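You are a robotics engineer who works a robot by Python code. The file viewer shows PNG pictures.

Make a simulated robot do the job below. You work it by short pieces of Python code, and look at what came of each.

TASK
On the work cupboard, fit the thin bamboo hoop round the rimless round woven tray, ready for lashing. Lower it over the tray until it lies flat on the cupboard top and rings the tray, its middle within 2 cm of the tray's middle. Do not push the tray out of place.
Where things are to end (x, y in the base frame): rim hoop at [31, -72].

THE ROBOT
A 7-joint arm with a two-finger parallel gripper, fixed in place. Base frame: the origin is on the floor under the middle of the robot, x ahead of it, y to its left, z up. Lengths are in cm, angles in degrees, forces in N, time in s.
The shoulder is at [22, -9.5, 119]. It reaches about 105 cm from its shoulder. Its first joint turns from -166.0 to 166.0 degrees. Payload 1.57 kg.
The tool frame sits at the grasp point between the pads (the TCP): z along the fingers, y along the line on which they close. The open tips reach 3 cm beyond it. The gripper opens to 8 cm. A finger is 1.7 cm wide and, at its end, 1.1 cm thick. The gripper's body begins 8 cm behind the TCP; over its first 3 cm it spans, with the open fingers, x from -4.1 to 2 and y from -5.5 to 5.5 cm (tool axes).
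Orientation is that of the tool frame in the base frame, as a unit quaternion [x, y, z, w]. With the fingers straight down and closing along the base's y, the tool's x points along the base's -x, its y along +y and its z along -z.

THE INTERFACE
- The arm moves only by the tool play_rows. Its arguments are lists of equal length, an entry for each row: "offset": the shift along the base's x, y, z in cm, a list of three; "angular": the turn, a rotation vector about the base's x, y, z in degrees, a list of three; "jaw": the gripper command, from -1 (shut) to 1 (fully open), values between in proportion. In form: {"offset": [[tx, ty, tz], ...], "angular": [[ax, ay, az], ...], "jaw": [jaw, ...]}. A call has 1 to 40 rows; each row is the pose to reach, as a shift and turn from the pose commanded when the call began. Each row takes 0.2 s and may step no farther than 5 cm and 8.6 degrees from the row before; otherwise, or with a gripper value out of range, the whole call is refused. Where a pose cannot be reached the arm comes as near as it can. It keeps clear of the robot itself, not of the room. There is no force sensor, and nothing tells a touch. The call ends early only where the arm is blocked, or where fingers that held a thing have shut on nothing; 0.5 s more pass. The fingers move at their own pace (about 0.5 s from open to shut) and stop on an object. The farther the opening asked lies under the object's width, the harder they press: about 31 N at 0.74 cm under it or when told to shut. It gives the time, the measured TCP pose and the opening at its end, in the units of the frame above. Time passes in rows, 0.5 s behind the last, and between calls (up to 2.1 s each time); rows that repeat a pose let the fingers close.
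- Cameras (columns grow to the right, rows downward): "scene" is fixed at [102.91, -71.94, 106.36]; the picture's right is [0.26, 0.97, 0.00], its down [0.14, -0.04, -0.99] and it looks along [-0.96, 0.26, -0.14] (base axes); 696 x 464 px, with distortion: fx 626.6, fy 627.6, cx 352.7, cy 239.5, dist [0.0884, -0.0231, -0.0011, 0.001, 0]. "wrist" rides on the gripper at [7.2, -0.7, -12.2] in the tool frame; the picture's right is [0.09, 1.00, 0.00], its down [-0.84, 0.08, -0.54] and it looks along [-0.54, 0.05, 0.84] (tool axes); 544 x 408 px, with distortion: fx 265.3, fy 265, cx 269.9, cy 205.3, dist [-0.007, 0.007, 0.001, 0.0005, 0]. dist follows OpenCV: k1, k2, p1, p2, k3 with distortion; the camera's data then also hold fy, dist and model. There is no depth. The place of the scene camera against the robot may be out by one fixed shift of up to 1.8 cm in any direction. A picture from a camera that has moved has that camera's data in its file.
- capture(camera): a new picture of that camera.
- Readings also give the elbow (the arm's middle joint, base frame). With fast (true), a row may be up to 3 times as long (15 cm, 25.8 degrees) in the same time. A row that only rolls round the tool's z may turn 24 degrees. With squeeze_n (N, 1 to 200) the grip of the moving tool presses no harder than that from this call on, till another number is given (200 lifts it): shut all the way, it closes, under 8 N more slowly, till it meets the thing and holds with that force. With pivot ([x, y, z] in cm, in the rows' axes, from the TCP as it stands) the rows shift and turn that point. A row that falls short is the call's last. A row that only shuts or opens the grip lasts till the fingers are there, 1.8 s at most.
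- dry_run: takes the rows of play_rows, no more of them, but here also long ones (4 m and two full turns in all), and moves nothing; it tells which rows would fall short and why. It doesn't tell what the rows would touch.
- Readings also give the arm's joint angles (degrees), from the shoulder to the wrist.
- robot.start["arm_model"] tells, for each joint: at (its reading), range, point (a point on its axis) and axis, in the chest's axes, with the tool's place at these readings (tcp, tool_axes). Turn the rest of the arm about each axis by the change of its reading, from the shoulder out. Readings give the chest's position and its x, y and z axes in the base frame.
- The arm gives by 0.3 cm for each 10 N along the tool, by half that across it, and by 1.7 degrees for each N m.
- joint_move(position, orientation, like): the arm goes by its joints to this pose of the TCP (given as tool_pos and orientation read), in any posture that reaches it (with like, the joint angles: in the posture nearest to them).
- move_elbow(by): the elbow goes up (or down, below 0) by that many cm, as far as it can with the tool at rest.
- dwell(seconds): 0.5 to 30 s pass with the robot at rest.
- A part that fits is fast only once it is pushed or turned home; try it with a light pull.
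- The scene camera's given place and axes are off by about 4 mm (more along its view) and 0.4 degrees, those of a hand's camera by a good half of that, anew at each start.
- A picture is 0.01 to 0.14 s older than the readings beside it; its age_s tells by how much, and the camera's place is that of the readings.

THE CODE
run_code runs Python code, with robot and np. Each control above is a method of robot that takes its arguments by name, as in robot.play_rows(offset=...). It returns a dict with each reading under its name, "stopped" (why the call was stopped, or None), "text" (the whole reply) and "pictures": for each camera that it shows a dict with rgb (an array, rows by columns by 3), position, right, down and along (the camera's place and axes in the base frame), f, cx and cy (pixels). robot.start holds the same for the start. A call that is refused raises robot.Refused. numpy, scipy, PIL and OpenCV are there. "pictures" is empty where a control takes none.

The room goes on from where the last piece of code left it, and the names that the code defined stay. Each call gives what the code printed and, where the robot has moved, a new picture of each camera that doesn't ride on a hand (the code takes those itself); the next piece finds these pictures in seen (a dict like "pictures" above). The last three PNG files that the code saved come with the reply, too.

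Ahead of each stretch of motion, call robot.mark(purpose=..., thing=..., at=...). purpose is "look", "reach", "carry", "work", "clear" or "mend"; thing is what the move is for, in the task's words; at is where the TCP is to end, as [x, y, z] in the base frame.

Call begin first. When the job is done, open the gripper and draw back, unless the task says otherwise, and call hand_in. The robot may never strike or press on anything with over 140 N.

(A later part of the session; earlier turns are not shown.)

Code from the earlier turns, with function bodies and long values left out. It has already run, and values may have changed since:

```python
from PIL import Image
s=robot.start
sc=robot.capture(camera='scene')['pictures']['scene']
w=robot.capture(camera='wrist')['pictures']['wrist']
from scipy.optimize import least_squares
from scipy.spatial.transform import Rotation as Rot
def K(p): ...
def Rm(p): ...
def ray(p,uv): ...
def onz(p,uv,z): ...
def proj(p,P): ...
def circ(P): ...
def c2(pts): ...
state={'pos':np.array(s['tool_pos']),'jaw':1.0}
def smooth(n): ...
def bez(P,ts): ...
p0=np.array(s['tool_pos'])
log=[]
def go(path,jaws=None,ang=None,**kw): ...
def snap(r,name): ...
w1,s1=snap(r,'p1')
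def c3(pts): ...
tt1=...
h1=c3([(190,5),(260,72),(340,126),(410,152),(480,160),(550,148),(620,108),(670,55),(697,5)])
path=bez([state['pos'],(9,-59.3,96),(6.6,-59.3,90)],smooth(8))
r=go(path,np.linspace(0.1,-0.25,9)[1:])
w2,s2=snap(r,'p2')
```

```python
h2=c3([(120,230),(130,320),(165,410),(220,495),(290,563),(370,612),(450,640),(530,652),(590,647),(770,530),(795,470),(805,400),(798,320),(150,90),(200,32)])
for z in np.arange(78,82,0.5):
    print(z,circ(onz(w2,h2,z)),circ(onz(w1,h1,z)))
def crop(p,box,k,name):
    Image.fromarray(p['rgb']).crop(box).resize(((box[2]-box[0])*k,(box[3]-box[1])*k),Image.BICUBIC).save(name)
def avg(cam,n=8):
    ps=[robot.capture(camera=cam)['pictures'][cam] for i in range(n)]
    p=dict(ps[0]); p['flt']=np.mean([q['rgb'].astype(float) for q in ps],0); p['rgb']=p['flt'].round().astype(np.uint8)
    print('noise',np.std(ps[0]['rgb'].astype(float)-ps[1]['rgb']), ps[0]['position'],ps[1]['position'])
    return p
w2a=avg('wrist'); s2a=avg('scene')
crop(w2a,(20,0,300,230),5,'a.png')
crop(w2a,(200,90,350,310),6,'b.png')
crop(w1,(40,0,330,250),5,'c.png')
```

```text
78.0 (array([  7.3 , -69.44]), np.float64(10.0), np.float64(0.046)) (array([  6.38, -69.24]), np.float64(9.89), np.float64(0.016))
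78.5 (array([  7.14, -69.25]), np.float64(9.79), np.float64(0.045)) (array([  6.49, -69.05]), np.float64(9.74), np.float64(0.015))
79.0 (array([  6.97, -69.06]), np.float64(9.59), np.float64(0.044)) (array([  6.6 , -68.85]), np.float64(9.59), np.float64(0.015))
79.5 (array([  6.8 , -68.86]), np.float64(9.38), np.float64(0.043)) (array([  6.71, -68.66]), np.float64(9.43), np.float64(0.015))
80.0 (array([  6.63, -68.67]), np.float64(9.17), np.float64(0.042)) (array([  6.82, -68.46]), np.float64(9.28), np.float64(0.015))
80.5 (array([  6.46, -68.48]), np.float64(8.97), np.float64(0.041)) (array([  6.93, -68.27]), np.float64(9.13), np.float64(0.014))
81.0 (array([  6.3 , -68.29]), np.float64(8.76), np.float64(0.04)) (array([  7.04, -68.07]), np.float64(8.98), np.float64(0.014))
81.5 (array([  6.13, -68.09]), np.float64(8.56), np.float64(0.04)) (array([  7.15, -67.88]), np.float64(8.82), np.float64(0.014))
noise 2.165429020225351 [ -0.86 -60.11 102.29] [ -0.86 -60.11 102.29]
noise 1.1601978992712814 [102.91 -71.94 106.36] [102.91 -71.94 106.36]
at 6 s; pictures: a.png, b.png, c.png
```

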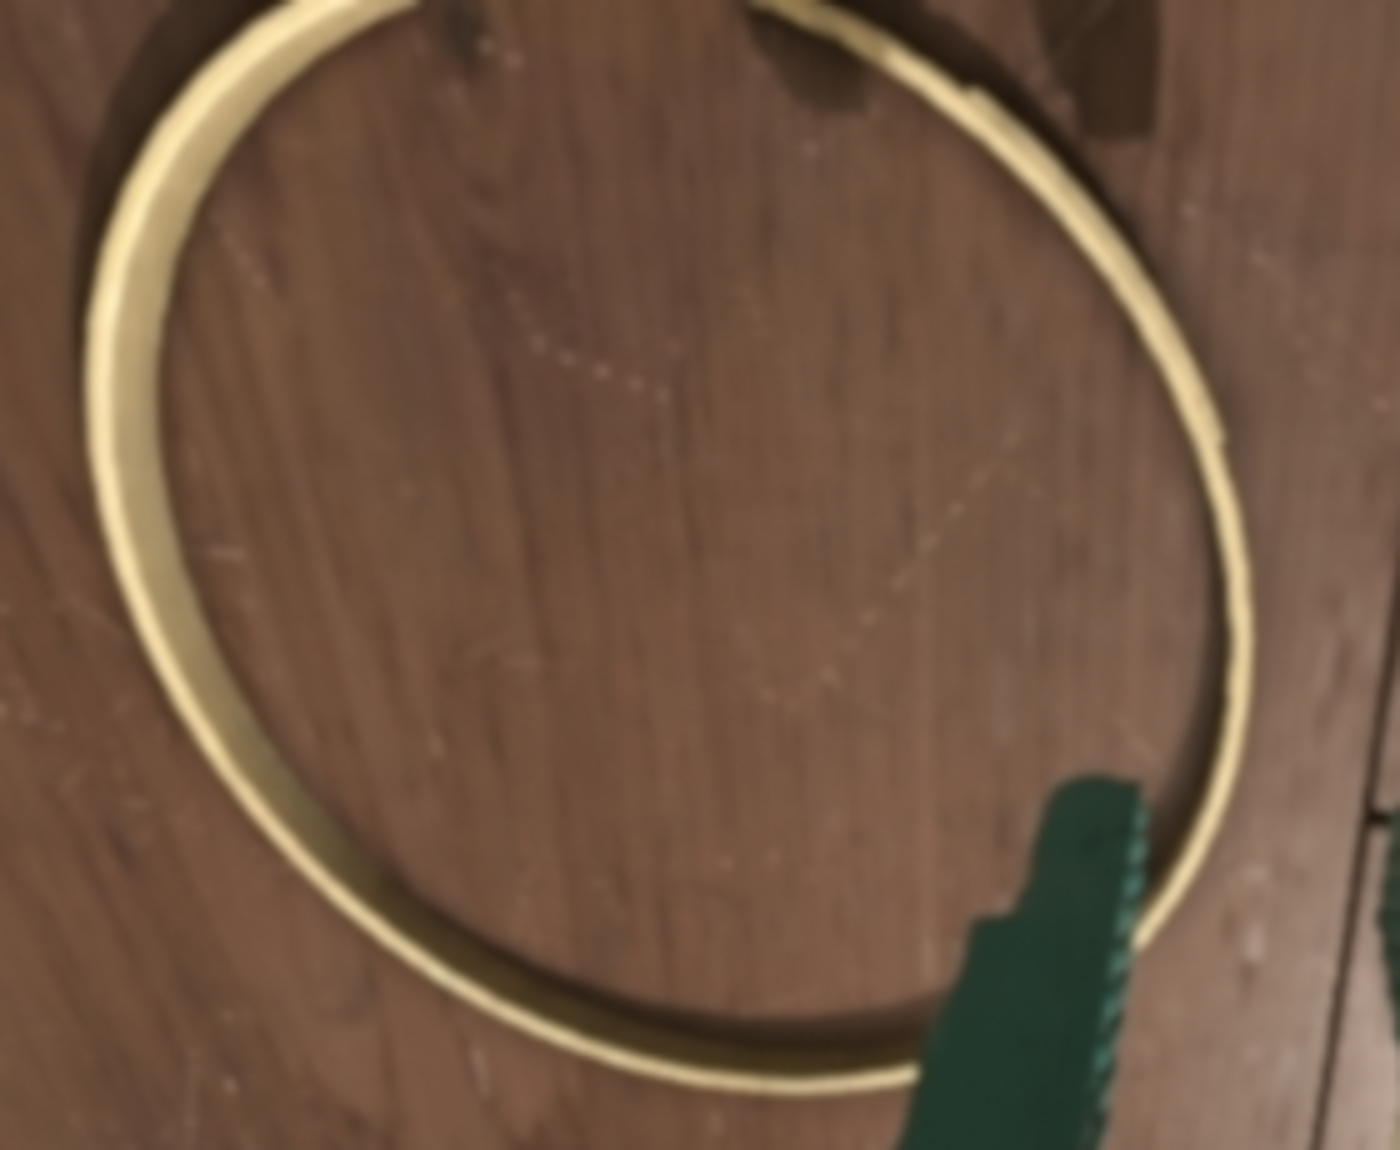

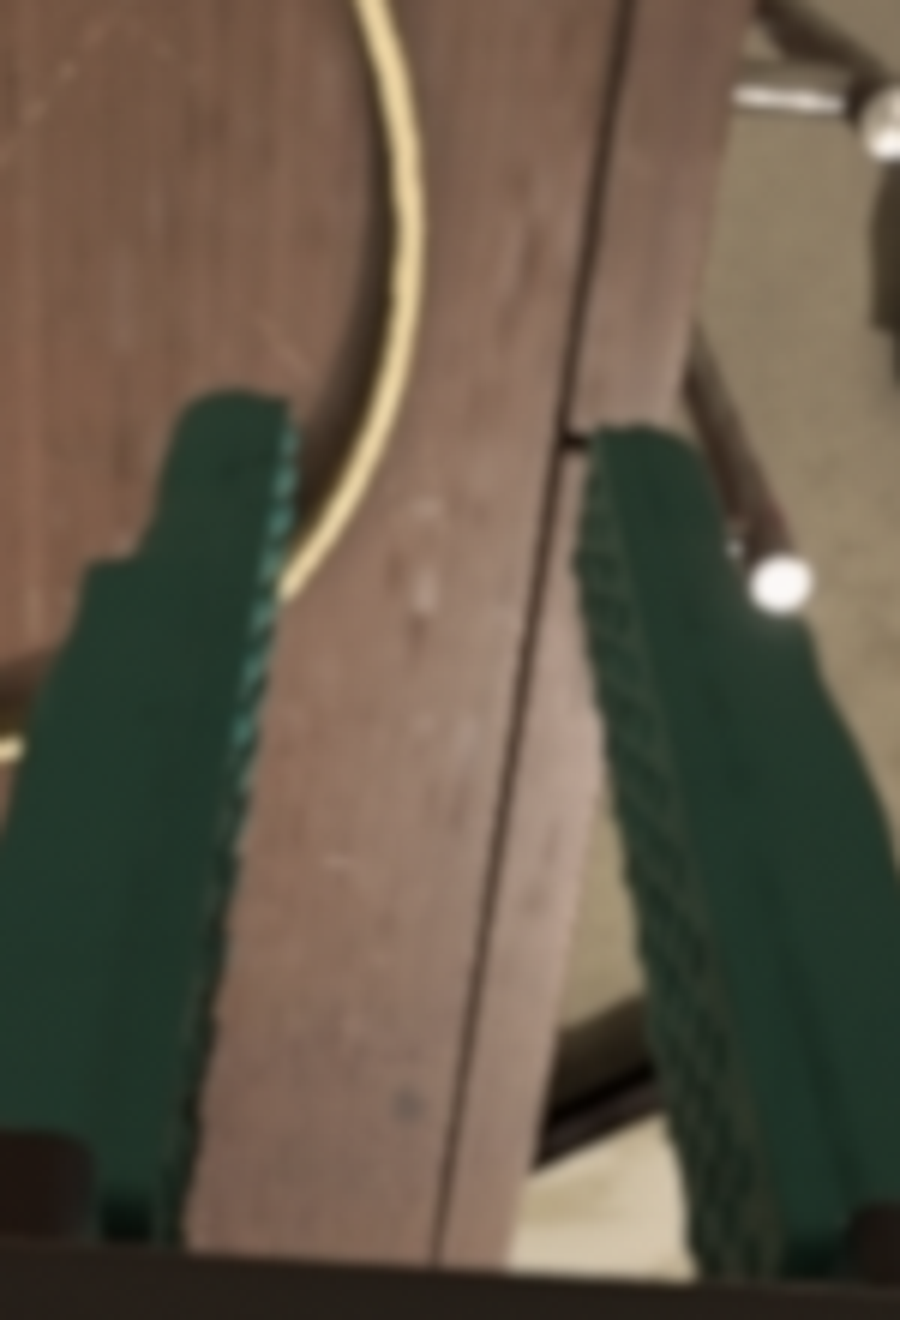

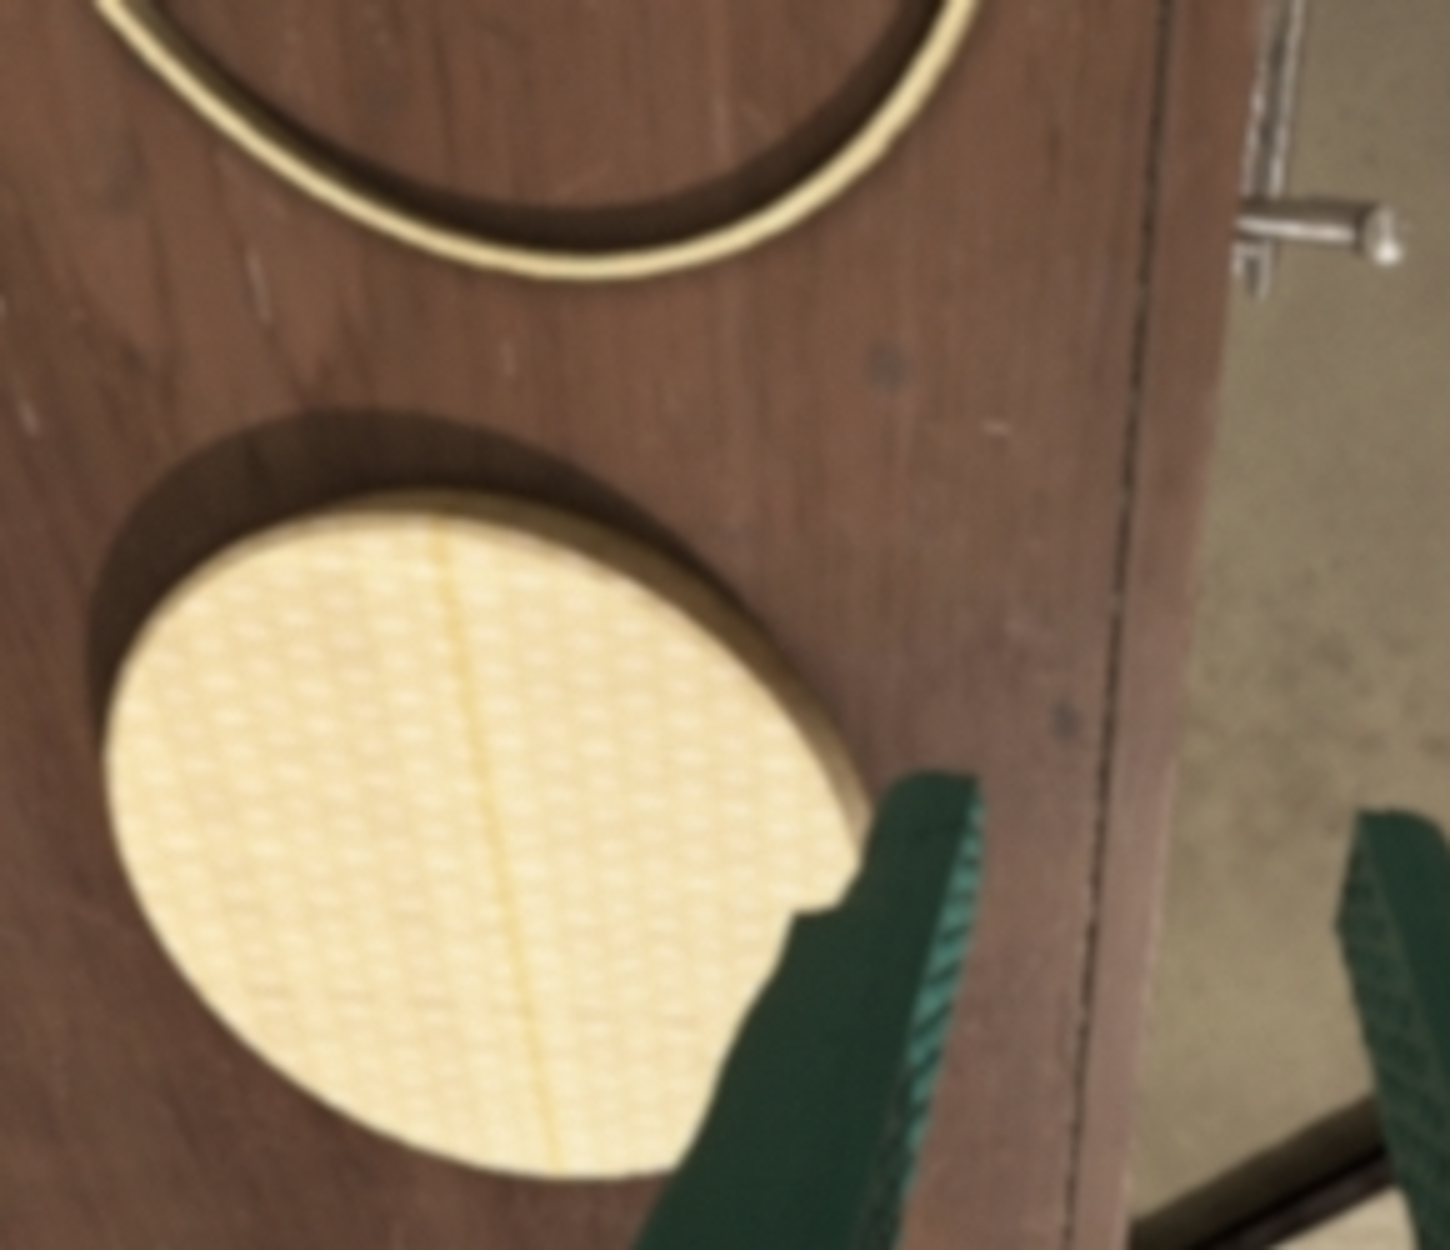

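```python
from scipy.ndimage import map_coordinates, gaussian_filter1d
def lin(p):
    a=p.get('flt',p['rgb'].astype(float))/255
    return (a**2.2)[...,1]
def cpts(cx,cy,r,z,deg):
    a=np.radians(np.array(deg,float)); return np.c_[cx+r*np.cos(a),cy+r*np.sin(a),np.full(len(a),z)]
def refine(p,pts,mode,half=3.0,step=3.0):
    # pts: ordered polyline in px; resample by spline, search along the normal
    from scipy.interpolate import splprep,splev
    pts=np.array(pts,float); L=np.linalg.norm(np.diff(pts,axis=0),axis=1).sum()
    tck,u=splprep(pts.T,s=0,k=min(3,len(pts)-1))
    uu=np.linspace(0,1,max(4,int(L/step))); P=np.array(splev(uu,tck)).T; T=np.array(splev(uu,tck,der=1)).T
    N=np.c_[T[:,1],-T[:,0]]; N/=np.linalg.norm(N,axis=1)[:,None]
    I=lin(p); ss=np.arange(-half-2,half+2.01,0.1); out=[]
    for a,n in zip(P,N):
        q=a+ss[:,None]*n
        if q.min()<0: continue
        v=map_coordinates(I,[q[:,1],q[:,0]],order=3,mode='nearest')
        g=gaussian_filter1d(v,5) if mode=='ridge' else np.abs(gaussian_filter1d(v,5,order=1))
        g[np.abs(ss)>half]=-1; i=g.argmax()
        if abs(ss[i])<half-0.15: out.append(q[i])
    return np.array(out)
def cc(pts,box,k): return (np.array(pts,float)+.5)/k-.5+box[:2]
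A=(20,0); C=(40,0); S=(100,220); B=(200,90)
E=[] # (view, curve, points)
E.append(('w1','hm',refine(w1,h1,'ridge')))
E.append(('w1','tt',refine(w1,cc([(112,700),(105,770),(122,870),(190,990),(300,1093),(430,1158),(560,1180),(660,1173)],C,5),'edge')))
E.append(('w1','tb',refine(w1,cc([(400,488),(480,486),(560,504),(640,544),(720,610),(790,690)],C,5),'edge',1.5)))
E.append(('w2','hm',refine(w2a,cc([(350,905),(430,970),(560,1042),(700,1079),(800,1086),(890,1078)],A,5),'ridge')))
E.append(('w2','hm',refine(w2a,cc([(1165,905),(1205,835),(1235,730),(1240,620),(1222,490)],A,5),'ridge')))
E.append(('w2','ho',refine(w2a,cc([(270,12),(190,80),(125,175),(90,300),(88,450),(120,590),(190,735),(280,852)],A,5),'edge',2)))
E.append(('w2','hb',refine(w2a,cc([(380,14),(290,64),(210,160),(165,280),(157,420),(180,550)],A,5),'edge',2)))
E.append(('w2','hi',refine(w2a,cc([(900,72),(980,130),(1060,212),(1130,310),(1185,420)],A,5),'edge',1.5)))
E.append(('w2','tt',refine(w2a,c3([(262,850),(253,880),(258,910),(272,935)]),'edge',2)))
E.append(('w2','tb',refine(w2a,c3([(330,758),(380,736),(440,728),(500,734),(555,752)]),'edge',2)))
E.append(('s','hm',refine(s2a,cc([(340,606),(430,560),(560,527),(700,516)],S,6),'ridge',1.5)))
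E.append(('s','hm',refine(s2a,cc([(840,516),(930,525),(1010,545),(1055,572)],S,6),'ridge',1.5)))
E.append(('s','hm',refine(s2a,cc([(320,674),(400,704),(520,721),(660,722),(820,706),(950,676),(1040,636)],S,6),'ridge',1.5)))
E.append(('s','ho',refine(s2a,cc([(300,632),(293,645),(292,655),(294,662)],S,6),'edge',1.5)))
E.append(('s','ho',refine(s2a,cc([(1071,580),(1076,590),(1078,600),(1077,605)],S,6),'edge',1.5)))
E.append(('s','hb',refine(s2a,cc([(350,640),(440,600),(560,569),(700,556)],S,6),'edge',1.5)))
E.append(('s','tt',refine(s2a,cc([(100,930),(140,882),(240,822),(390,768)],S,6),'edge',2)))
E.append(('s','tt',refine(s2a,cc([(860,738),(990,770),(1070,822),(1092,860)],S,6),'edge',2)))
E.append(('s','tb',refine(s2a,cc([(170,1148),(290,1184),(490,1202),(690,1185),(890,1138),(1020,1078),(1080,1025)],S,6),'edge',1.3)))
PT=[{'w1':cc((1066,721),C,5),'w2':cc((409,1105),B,6),'s':cc((1268,850),S,6)},
    {'w1':cc((996,429),C,5),'w2':cc((340,861),B,6),'s':cc((1127,765),S,6)},
    {'w1':cc((30,420),C,5),'w2':cc((229,1083),A,5)}]
# fingertip inner corners facing the scene camera (tool x=-0.85)
FT=[(s,cc([(320,905),(1113,880)],(545,110),10)),(log[0]['r'],cc([(312,970),(648,960)],(270,130),10)),(log[1]['r'],cc([(1013,283),(1128,277)],S,6))]
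def toolpts(r,P): return np.array(r['tool_pos'])+Rot.from_quat(r['orientation']).apply(P)
def adj(p,d):
    q=dict(p); R=Rm(p); q['position']=p['position']+d[:3]@R
    R2=Rot.from_rotvec(np.radians(d[3:6])).as_matrix().T@R
    q['right'],q['down'],q['along']=R2; return q
for r_,w_,pp in [(s,w,np.array([(412,305),(682,329)])/2),(log[0]['r'],w1,cc([(977,772),(1360,810)],C,5)),(log[1]['r'],w2,cc([(289,397),(594,425)],B,6))]:
    g=r_['gripper_width']/2
    print(pp.round(1).tolist(),proj(w_,toolpts(r_,[[.85,-g,3],[.85,g,3],[-.85,g,3]])).round(1).tolist())
print(cc((1337,920),C,5))
views={'w1':w1,'w2':w2a}
def curve(x,n):
    zt,hx,hy,hr,ht,hh,tx,ty,tr,th,trt=x[12:23]
    return {'hm':(hx,hy,hr,zt+hh),'ho':(hx,hy,hr+ht/2,zt+hh),'hi':(hx,hy,hr-ht/2,zt+hh),'hb':(hx,hy,hr-ht/2,zt),'tt':(tx,ty,trt,zt+th),'tb':(tx,ty,tr,zt)}[n]
def cres(p,c,pts):
    P=onz(p,pts,c[3]); a=np.degrees(np.arctan2(P[:,1]-c[1],P[:,0]-c[0]))
    u=proj(p,cpts(*c,a)); t=proj(p,cpts(*c,a+.1))-u; t/=np.linalg.norm(t,axis=1)[:,None]
    return (pts-u)[:,0]*t[:,1]-(pts-u)[:,1]*t[:,0]
def res(x,verbose=False):
    cam={k:adj(v,x[:6]) for k,v in views.items()}; cam['s']=adj(s2a,x[6:12])
    o=[x[:3]/0.2,x[3:6]/0.2,x[6:9]/1.2,x[9:12]/0.35,[(x[22]-x[20]+0.05)/0.1]]
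    for v,n,pts in E:
        e=cres(cam[v],curve(x,n),pts); o.append(e/0.3*np.sqrt(min(1,5/len(e))))
        if verbose: print(v,n,len(e),e.mean().round(2),e.std().round(2))
    for d in PT:
        P=np.mean([onz(cam[k],uv,x[12])[0] for k,uv in d.items() if k!='s'],0)
        for k,uv in d.items():
            e=proj(cam[k],P)[0]-uv; o.append(e/0.5)
            if verbose: print('pt',k,e.round(2))
    for r_,uv in FT:
        g=r_['gripper_width']/2
        e=proj(cam['s'],toolpts(r_,[[-.85,-g,3],[-.85,g,3]]))-uv; o.append(e.ravel()/0.7)
        if verbose: print('ft',e.round(2).tolist())
    return np.concatenate(o)
x0=np.r_[np.zeros(6),-1.2,1.2,0,0,0,0,78.4,6.75,-68.75,9.4,.3,1.1,30.2,-71.5,9.0,2.4,9.0]
f=least_squares(res,x0,loss='soft_l1'); X=f.x; res(X,True)
sd=np.sqrt(np.diag(np.linalg.inv(f.jac.T@f.jac)))
names='wx wy wz wrx wry wrz sx sy sz srx sry srz zt hx hy hr ht hh tx ty tr th trt'.split()
for n,a,b in zip(names,X,sd): print(n,round(a,2),round(b,2))
```

```text
[[206.0, 152.5], [341.0, 164.5]] [[208.5, 154.8], [338.5, 165.9], [332.6, 189.6]]
[[235.0, 154.0], [311.6, 161.6]] [[235.5, 158.9], [306.7, 164.9], [302.4, 188.8]]
[[247.8, 155.8], [298.6, 160.4]] [[248.9, 160.4], [295.8, 164.4], [292.1, 188.4]]
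[307.  183.6]
w1 hm 66 0.03 0.2
w1 tt 55 -0.11 0.17
w1 tb 14 -0.25 0.61
w2 hm 39 -0.05 0.07
w2 hm 28 0.09 0.09
w2 ho 62 -0.01 0.13
w2 hb 37 0.01 0.12
w2 hi 30 -0.01 0.14
w2 tt 10 0.11 0.12
w2 tb 7 0.52 0.78
s hm 19 0.08 0.14
s hm 12 -0.16 0.14
s hm 41 -0.07 0.13
s ho 4 -0.08 0.06
s ho 4 -0.01 0.03
s hb 20 -0.06 0.12
s tt 18 -0.04 0.2
s tt 15 -0.01 0.36
s tb 49 0.0 0.23
pt w1 [-0.08 -0.32]
pt w2 [0.11 0.24]
pt s [-0.08 -0.75]
pt w1 [-0.04 -0.4 ]
pt w2 [0.06 0.29]
pt s [ 0.3  -0.89]
pt w1 [ -3.23 -11.78]
pt w2 [2.61 8.48]
ft [[0.31, 0.25], [0.31, 0.36]]
ft [[-0.08, -0.38], [-0.89, -0.4]]
ft [[-0.0, 0.01], [-0.41, 0.08]]
wx -0.15 0.11
wy 0.25 0.19
wz 0.4 0.11
wrx -0.18 0.1
wry 0.35 0.16
wrz -0.28 0.07
sx -0.36 0.18
sy 0.93 0.09
sz 0.49 0.16
srx -0.24 0.06
sry -0.44 0.12
srz -0.1 0.08
zt 78.14 0.08
hx 7.42 0.19
hy -68.87 0.07
hr 9.39 0.01
ht 0.28 0.01
hh 1.04 0.02
tx 30.78 0.18
ty -71.38 0.08
tr 9.01 0.03
th 2.37 0.03
trt 8.99 0.03
at 6 s; pictures: none, as the robot has not moved
```

```python
PT=PT[:2]
WF=[(log[0]['r'],w1,cc([(977,772),(1360,810)],C,5)),(log[1]['r'],w2,cc([(289,397),(594,425)],B,6))]
def res2(x,verbose=False):
    o=[res(x,verbose)]
    for r_,w_,uv in WF:
        g=r_['gripper_width']/2+x[23]
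        e=proj(adj(w_,x[:6]),toolpts(r_,[[.85,-g,3],[.85,g,3]]))-uv; o.append(e.ravel()/1.0)
        if verbose: print('wf',e.round(2).tolist())
    o.append([x[23]/0.07])
    return np.concatenate(o)
f=least_squares(res2,np.r_[X[:23],0],loss='soft_l1'); X=f.x; res2(X,True)
sd=np.sqrt(np.diag(np.linalg.inv(f.jac.T@f.jac)))
for n,a,b in zip(names+['g'],X,sd): print(n,round(a,2),round(b,2))
for l in log:
    R=Rot.from_quat(l['r']['orientation']); print(R.inv().apply(l['w']['position']-l['r']['tool_pos']),R.inv().apply(l['w']['along']))
```

```text
w1 hm 66 0.02 0.19
w1 tt 55 -0.07 0.14
w1 tb 14 -0.23 0.61
w2 hm 39 -0.07 0.07
w2 hm 28 0.13 0.09
w2 ho 62 0.01 0.12
w2 hb 37 0.03 0.14
w2 hi 30 -0.03 0.15
w2 tt 10 0.08 0.12
w2 tb 7 0.51 0.8
s hm 19 0.07 0.14
s hm 12 -0.17 0.14
s hm 41 -0.07 0.13
s ho 4 -0.11 0.06
s ho 4 -0.04 0.03
s hb 20 -0.04 0.12
s tt 18 -0.05 0.19
s tt 15 -0.02 0.37
s tb 49 -0.01 0.23
pt w1 [-0.08 -0.25]
pt w2 [0.1  0.19]
pt s [-0.14 -0.74]
pt w1 [-0.04 -0.36]
pt w2 [0.06 0.26]
pt s [ 0.23 -0.9 ]
ft [[0.38, 0.24], [0.49, 0.33]]
ft [[-0.07, -0.42], [-0.87, -0.44]]
ft [[0.06, -0.03], [-0.34, 0.03]]
wf [[-0.39, 0.14], [-1.53, -0.56]]
wf [[0.58, 0.02], [0.4, 0.01]]
wx -0.18 0.06
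wy 0.14 0.04
wz 0.35 0.07
wrx -0.23 0.09
wry 0.43 0.15
wrz -0.28 0.07
sx -0.31 0.17
sy 0.91 0.09
sz 0.53 0.13
srx -0.26 0.06
sry -0.48 0.11
srz -0.1 0.07
zt 78.11 0.06
hx 7.33 0.05
hy -68.88 0.04
hr 9.39 0.01
ht 0.28 0.01
hh 1.04 0.02
tx 30.7 0.06
ty -71.37 0.06
tr 9.02 0.03
th 2.37 0.03
trt 8.99 0.03
g 0.08 0.04
[  7.42134516  -0.66515865 -12.18      ] [-0.53979712  0.0480205   0.8404    ]
[  7.39738451  -0.79094618 -12.12643833] [-0.53842466  0.05144059  0.84108407]
at 6 s; pictures: none, as the robot has not moved
```

```python
bias=np.array([-0.04,0.03,0.15])
G=np.array([7.33,-59.49,81.47])
robot.mark(purpose='reach',thing='thin bamboo hoop',at=G.tolist())
path=bez([state['pos'],G-bias+[0,0,4],G-bias],smooth(7))
r=go(path,np.linspace(-0.25,-0.5,8)[1:])
w3,s3=snap(r,'p3'); w3a=avg('wrist'); s3a=avg('scene')
crop(s3a,(220,270,320,360),12,'a.png')
```

```text
time_s: 7.8
tool_pos: [7.18, -59.4, 81.53]
orientation: [-0.001, 1.0, 0.001, -0.002]
gripper_width: 2.0
joint angles: [106.9, 55.3, 0.5, 109.8, -6.2, 17.2, -109.2]
elbow: [10.76, -45.94, 140.53]
joints allow a turn about the tool's z of: [360.0, -110.0]
chest position: [22.09, -0.13, 118.96]
chest axes: [[1.0, 0.0, -0.0004], [0.0, 1.0, 0.0019], [0.0004, -0.0019, 1.0]] None
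noise 1.282631715514195 [ -0.21 -60.24  93.64] [ -0.21 -60.24  93.64]
noise 1.1608970826280485 [102.91 -71.94 106.36] [102.91 -71.94 106.36]
at 8 s; pictures: scene, p3w.png, a.png
```

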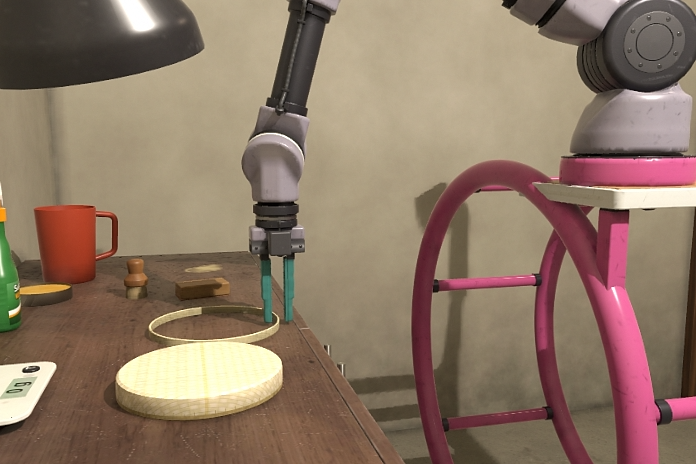

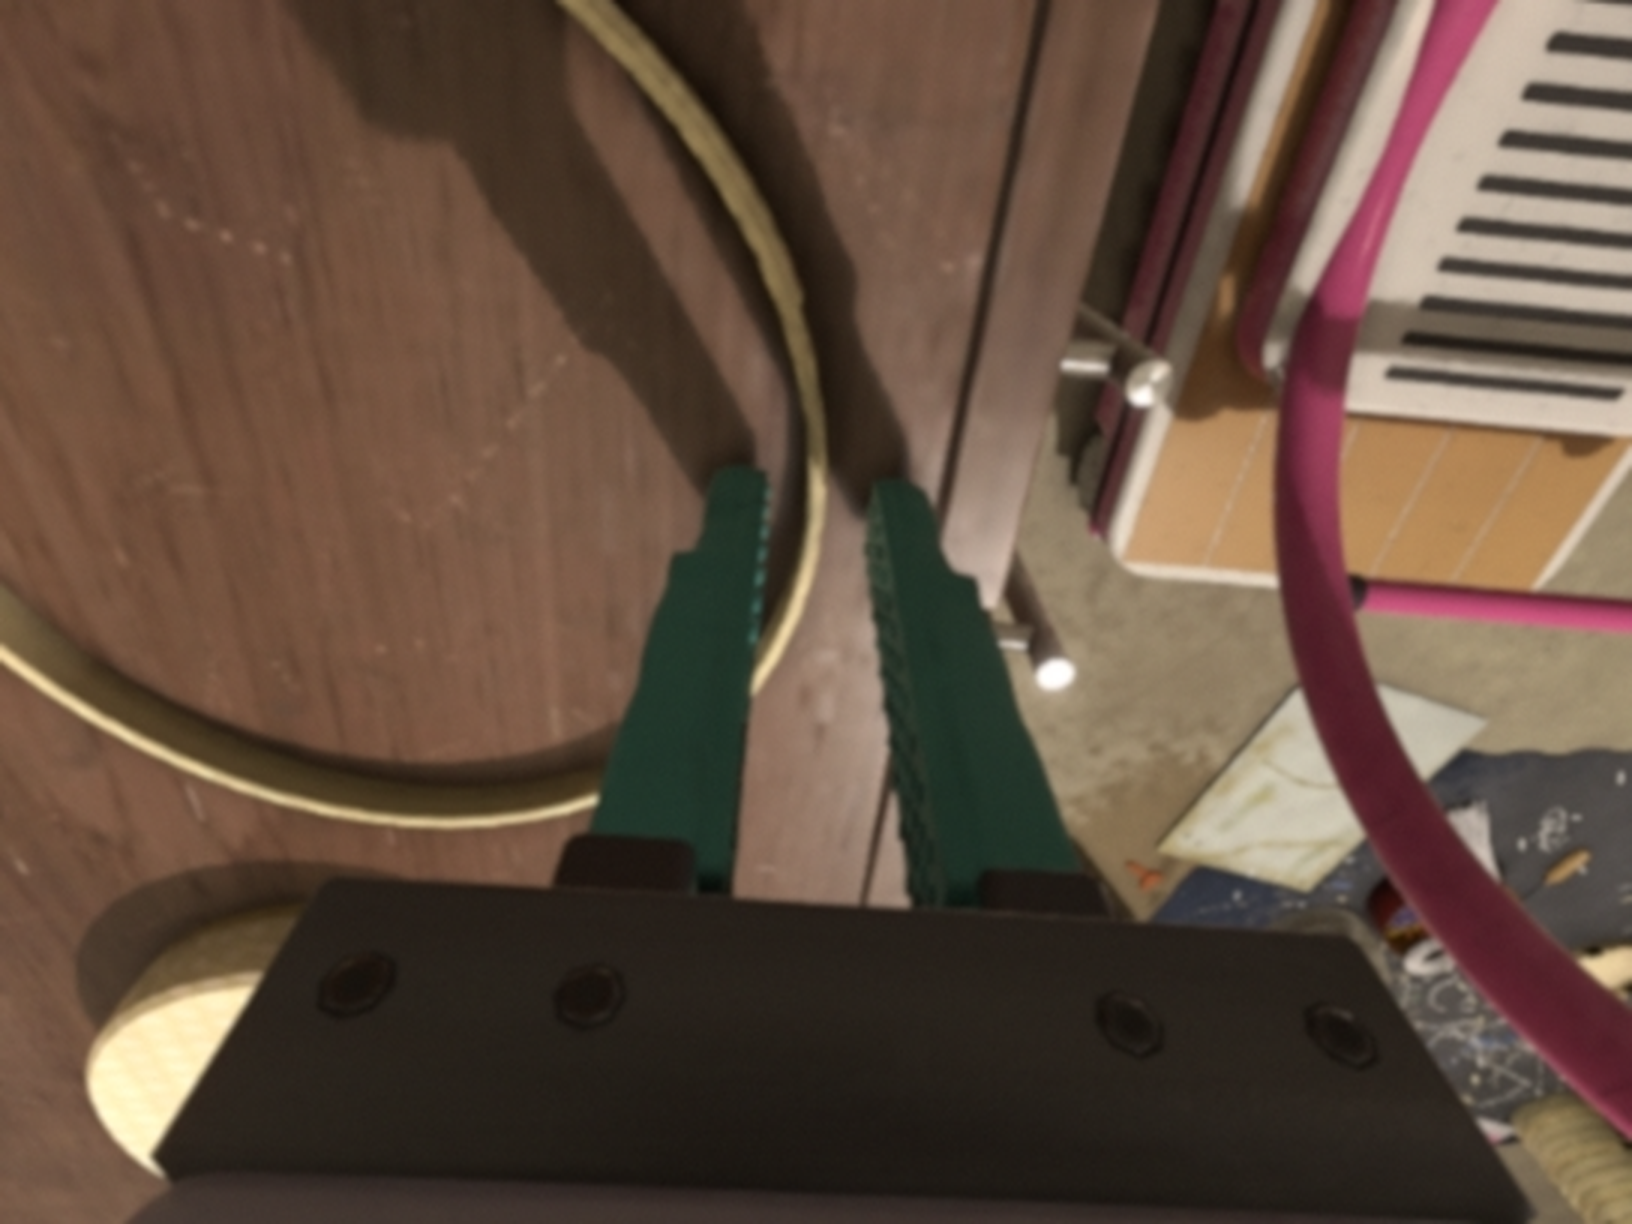

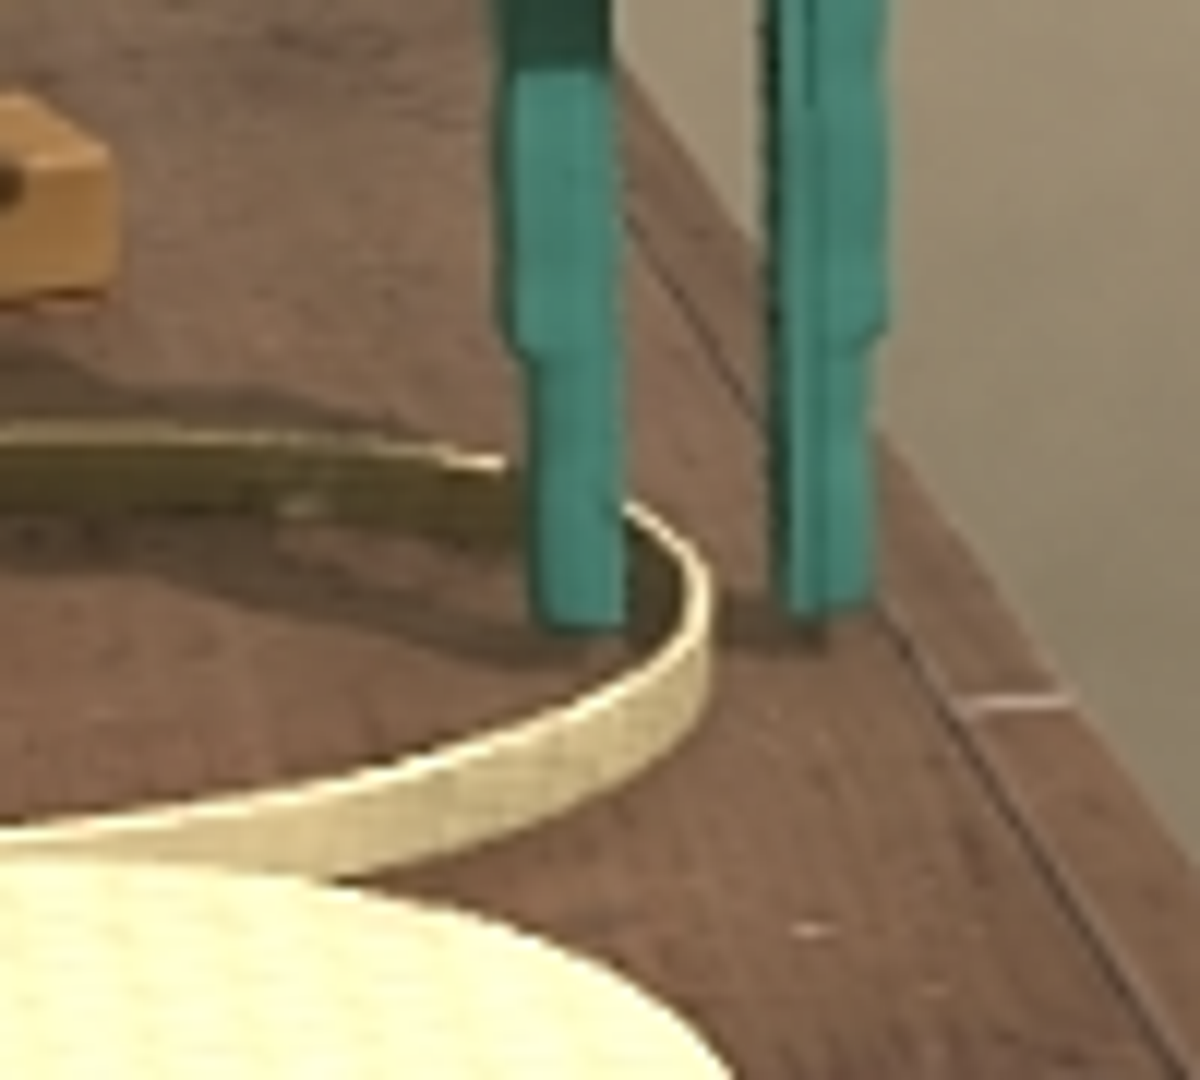

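```python
views['w3']=w3a
pa=c3([(10,658),(100,720),(200,770),(320,808),(440,823),(530,817),(585,804)])
pb=c3([(765,672),(795,610),(812,545),(818,490)]); pb2=c3([(817,430),(810,380),(797,325)])
pc=c3([(575,16),(630,76),(690,152),(745,240),(775,305)])
E.append(('w3','hm',refine(w3a,pa,'ridge')))
E.append(('w3','hm',refine(w3a,pb,'ridge')))
E.append(('w3','hm',refine(w3a,pb2,'ridge')))
E.append(('w3','hi',refine(w3a,pc,'edge',2)))
PT.append({'w3':c3((227,237)),'w2':cc((602,372),A,5)})
PT.append({'w3':c3((259,248)),'w2':cc((636,384),A,5)})
PT.append({'w3':c3((20,865)),'w2':cc((229,1083),A,5)})
PT[1]['w3']=c3((757,868))
FT.append((log[2]['r'],cc([(627,633),(790,622)],(220,270),12)))
f=least_squares(res2,X,loss='soft_l1'); X=f.x; res2(X,True)
sd=np.sqrt(np.diag(np.linalg.inv(f.jac.T@f.jac)))
print([(n,float(round(a,2)),float(round(b,2))) for n,a,b in zip(names+['g'],X,sd)])
if 77.95<X[12]<78.4:
    robot.mark(purpose='reach',thing='thin bamboo hoop',at=G.tolist())
    r=go([state['pos']],[-1])
    w4,s4=snap(r,'p4')
    crop(s4,(130,270,320,360),8,'a.png')
```

```text
w1 hm 66 0.22 0.25
w1 tt 55 -0.07 0.27
w1 tb 14 -0.13 0.73
w2 hm 39 -0.37 0.19
w2 hm 28 -0.27 0.23
w2 ho 62 -0.09 0.14
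w2 hb 37 -0.0 0.11
w2 hi 30 0.45 0.13
w2 tt 10 0.33 0.28
w2 tb 7 0.49 0.94
s hm 19 0.13 0.14
s hm 12 -0.13 0.14
s hm 41 -0.05 0.13
s ho 4 -0.05 0.06
s ho 4 0.02 0.03
s hb 20 -0.06 0.12
s tt 18 -0.15 0.18
s tt 15 -0.12 0.38
s tb 49 -0.09 0.25
w3 hm 67 0.2 0.13
w3 hm 21 -0.05 0.12
w3 hm 11 0.52 0.59
w3 hi 38 -0.39 0.5
pt w1 [-0.16 -0.05]
pt w2 [0.19 0.06]
pt s [-0.   -0.41]
pt w1 [-1.09 -0.15]
pt w2 [-0.84 -0.28]
pt s [-0.41 -0.61]
pt w3 [2.57 0.42]
pt w3 [0.22 1.07]
pt w2 [-0.05 -0.72]
pt w3 [0.37 1.07]
pt w2 [-0.15 -0.72]
pt w3 [-4.77 -8.09]
pt w2 [2.44 7.29]
ft [[0.42, 0.15], [1.34, 0.28]]
ft [[-0.31, -0.56], [-0.97, -0.55]]
ft [[0.18, -0.09], [-0.16, -0.01]]
ft [[0.38, 0.17], [-0.3, 0.15]]
wf [[-0.44, 0.11], [-1.85, -0.68]]
wf [[0.42, -0.04], [0.21, -0.09]]
[('wx', -0.28, 0.04), ('wy', 0.3, 0.04), ('wz', 0.23, 0.06), ('wrx', 0.25, 0.06), ('wry', 0.78, 0.08), ('wrz', -0.14, 0.07), ('sx', 0.07, 0.15), ('sy', 0.91, 0.08), ('sz', 0.82, 0.12), ('srx', -0.26, 0.06), ('sry', -0.74, 0.1), ('srz', -0.16, 0.07), ('zt', 78.06, 0.05), ('hx', 7.18, 0.04), ('hy', -68.87, 0.03), ('hr', 9.4, 0.01), ('ht', 0.28, 0.01), ('hh', 1.05, 0.02), ('tx', 30.52, 0.05), ('ty', -71.25, 0.05), ('tr', 9.0, 0.03), ('th', 2.37, 0.03), ('trt', 8.97, 0.03), ('g', 0.09, 0.04)]
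time_s: 8.6
tool_pos: [7.27, -59.44, 81.53]
orientation: [-0.001, 1.0, 0.002, -0.002]
gripper_width: 0.23
joint angles: [106.8, 55.3, 0.4, 109.8, -6.2, 17.2, -109.2]
elbow: [10.97, -46.12, 140.2]
joints allow a turn about the tool's z of: [360.0, -110.0]
chest position: [22.1, -0.13, 118.96]
chest axes: [[1.0, 0.0, -0.0005], [0.0, 1.0, 0.0019], [0.0005, -0.0019, 1.0]] None
at 9 s; pictures: scene, p4w.png, a.png
```

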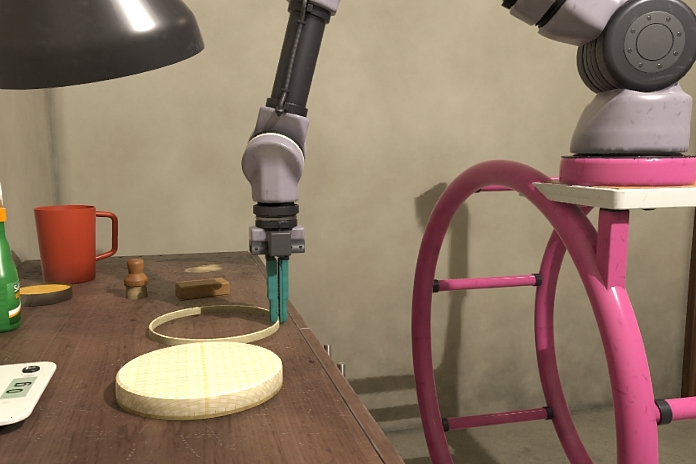

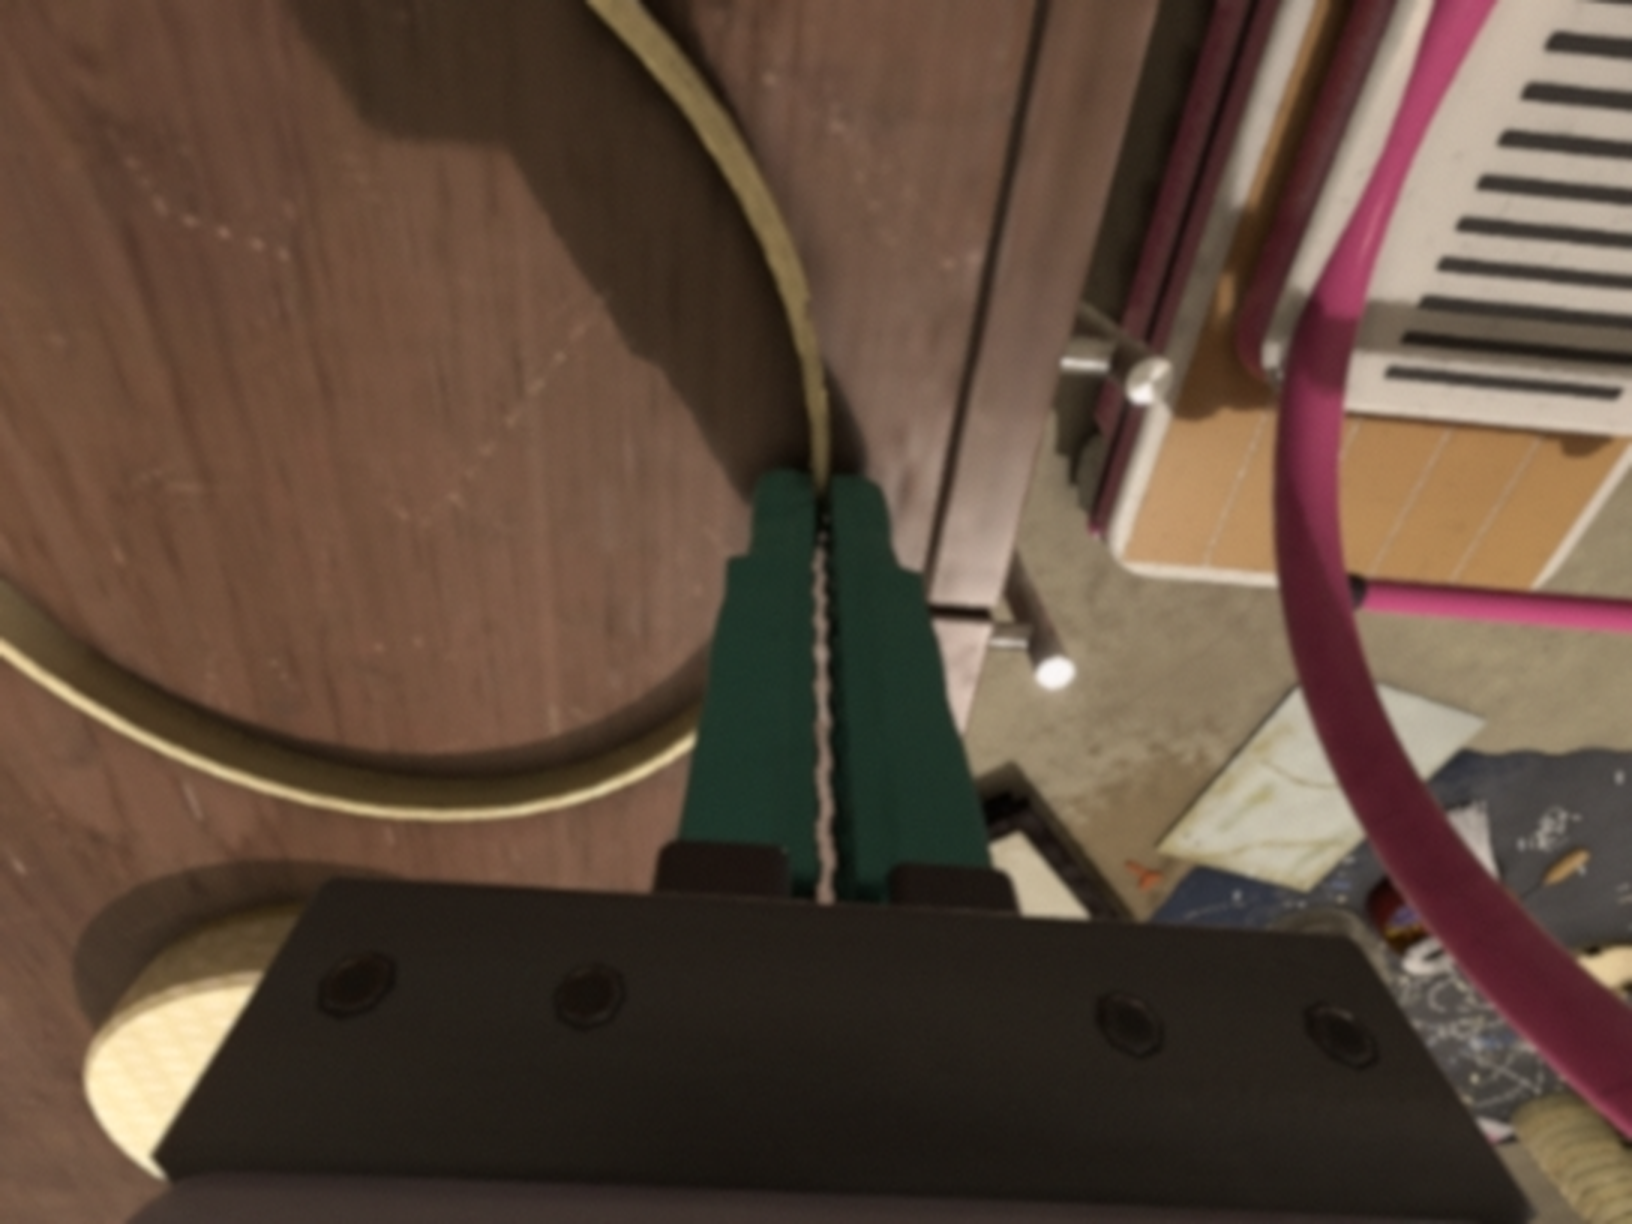

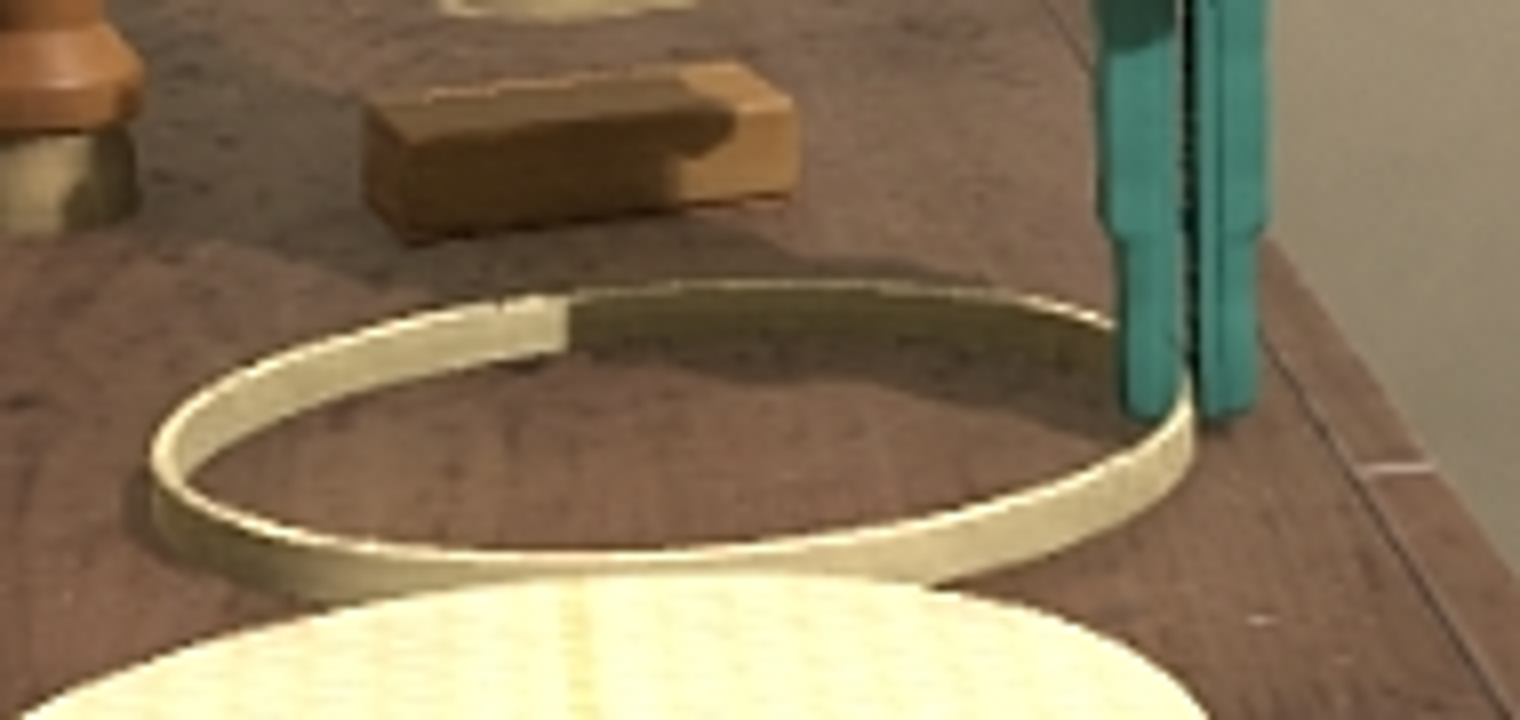

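```python
PT=PT[:4]; PT[1].pop('w3')
robot.mark(purpose='carry',thing='thin bamboo hoop',at=[10,-59.8,87.3])
p=state['pos'].copy()
r=go(bez([p,p+[0,0,4.5],np.array([10,-59.8,87.3])-bias],smooth(7)))
w5,s5=snap(r,'p5'); w5a=avg('wrist'); s5a=avg('scene')
crop(s5a,(110,240,320,430),7,'a.png')
```

```text
time_s: 10.4
tool_pos: [10.13, -59.74, 87.21]
orientation: [-0.001, 1.0, 0.002, -0.002]
gripper_width: 0.22
joint angles: [103.7, 48.0, 0.4, 112.7, -7.1, 22.4, -107.9]
elbow: [13.75, -43.29, 145.15]
joints allow a turn about the tool's z of: [360.0, -110.0]
chest position: [22.1, -0.13, 118.96]
chest axes: [[1.0, -0.0001, -0.0005], [0.0001, 1.0, 0.0018], [0.0005, -0.0018, 1.0]] None
noise 1.163079737829029 [  2.75 -60.7   99.55] [  2.75 -60.7   99.55]
noise 1.162745877246672 [102.91 -71.94 106.36] [102.91 -71.94 106.36]
at 10 s; pictures: scene, p5w.png, a.png
```

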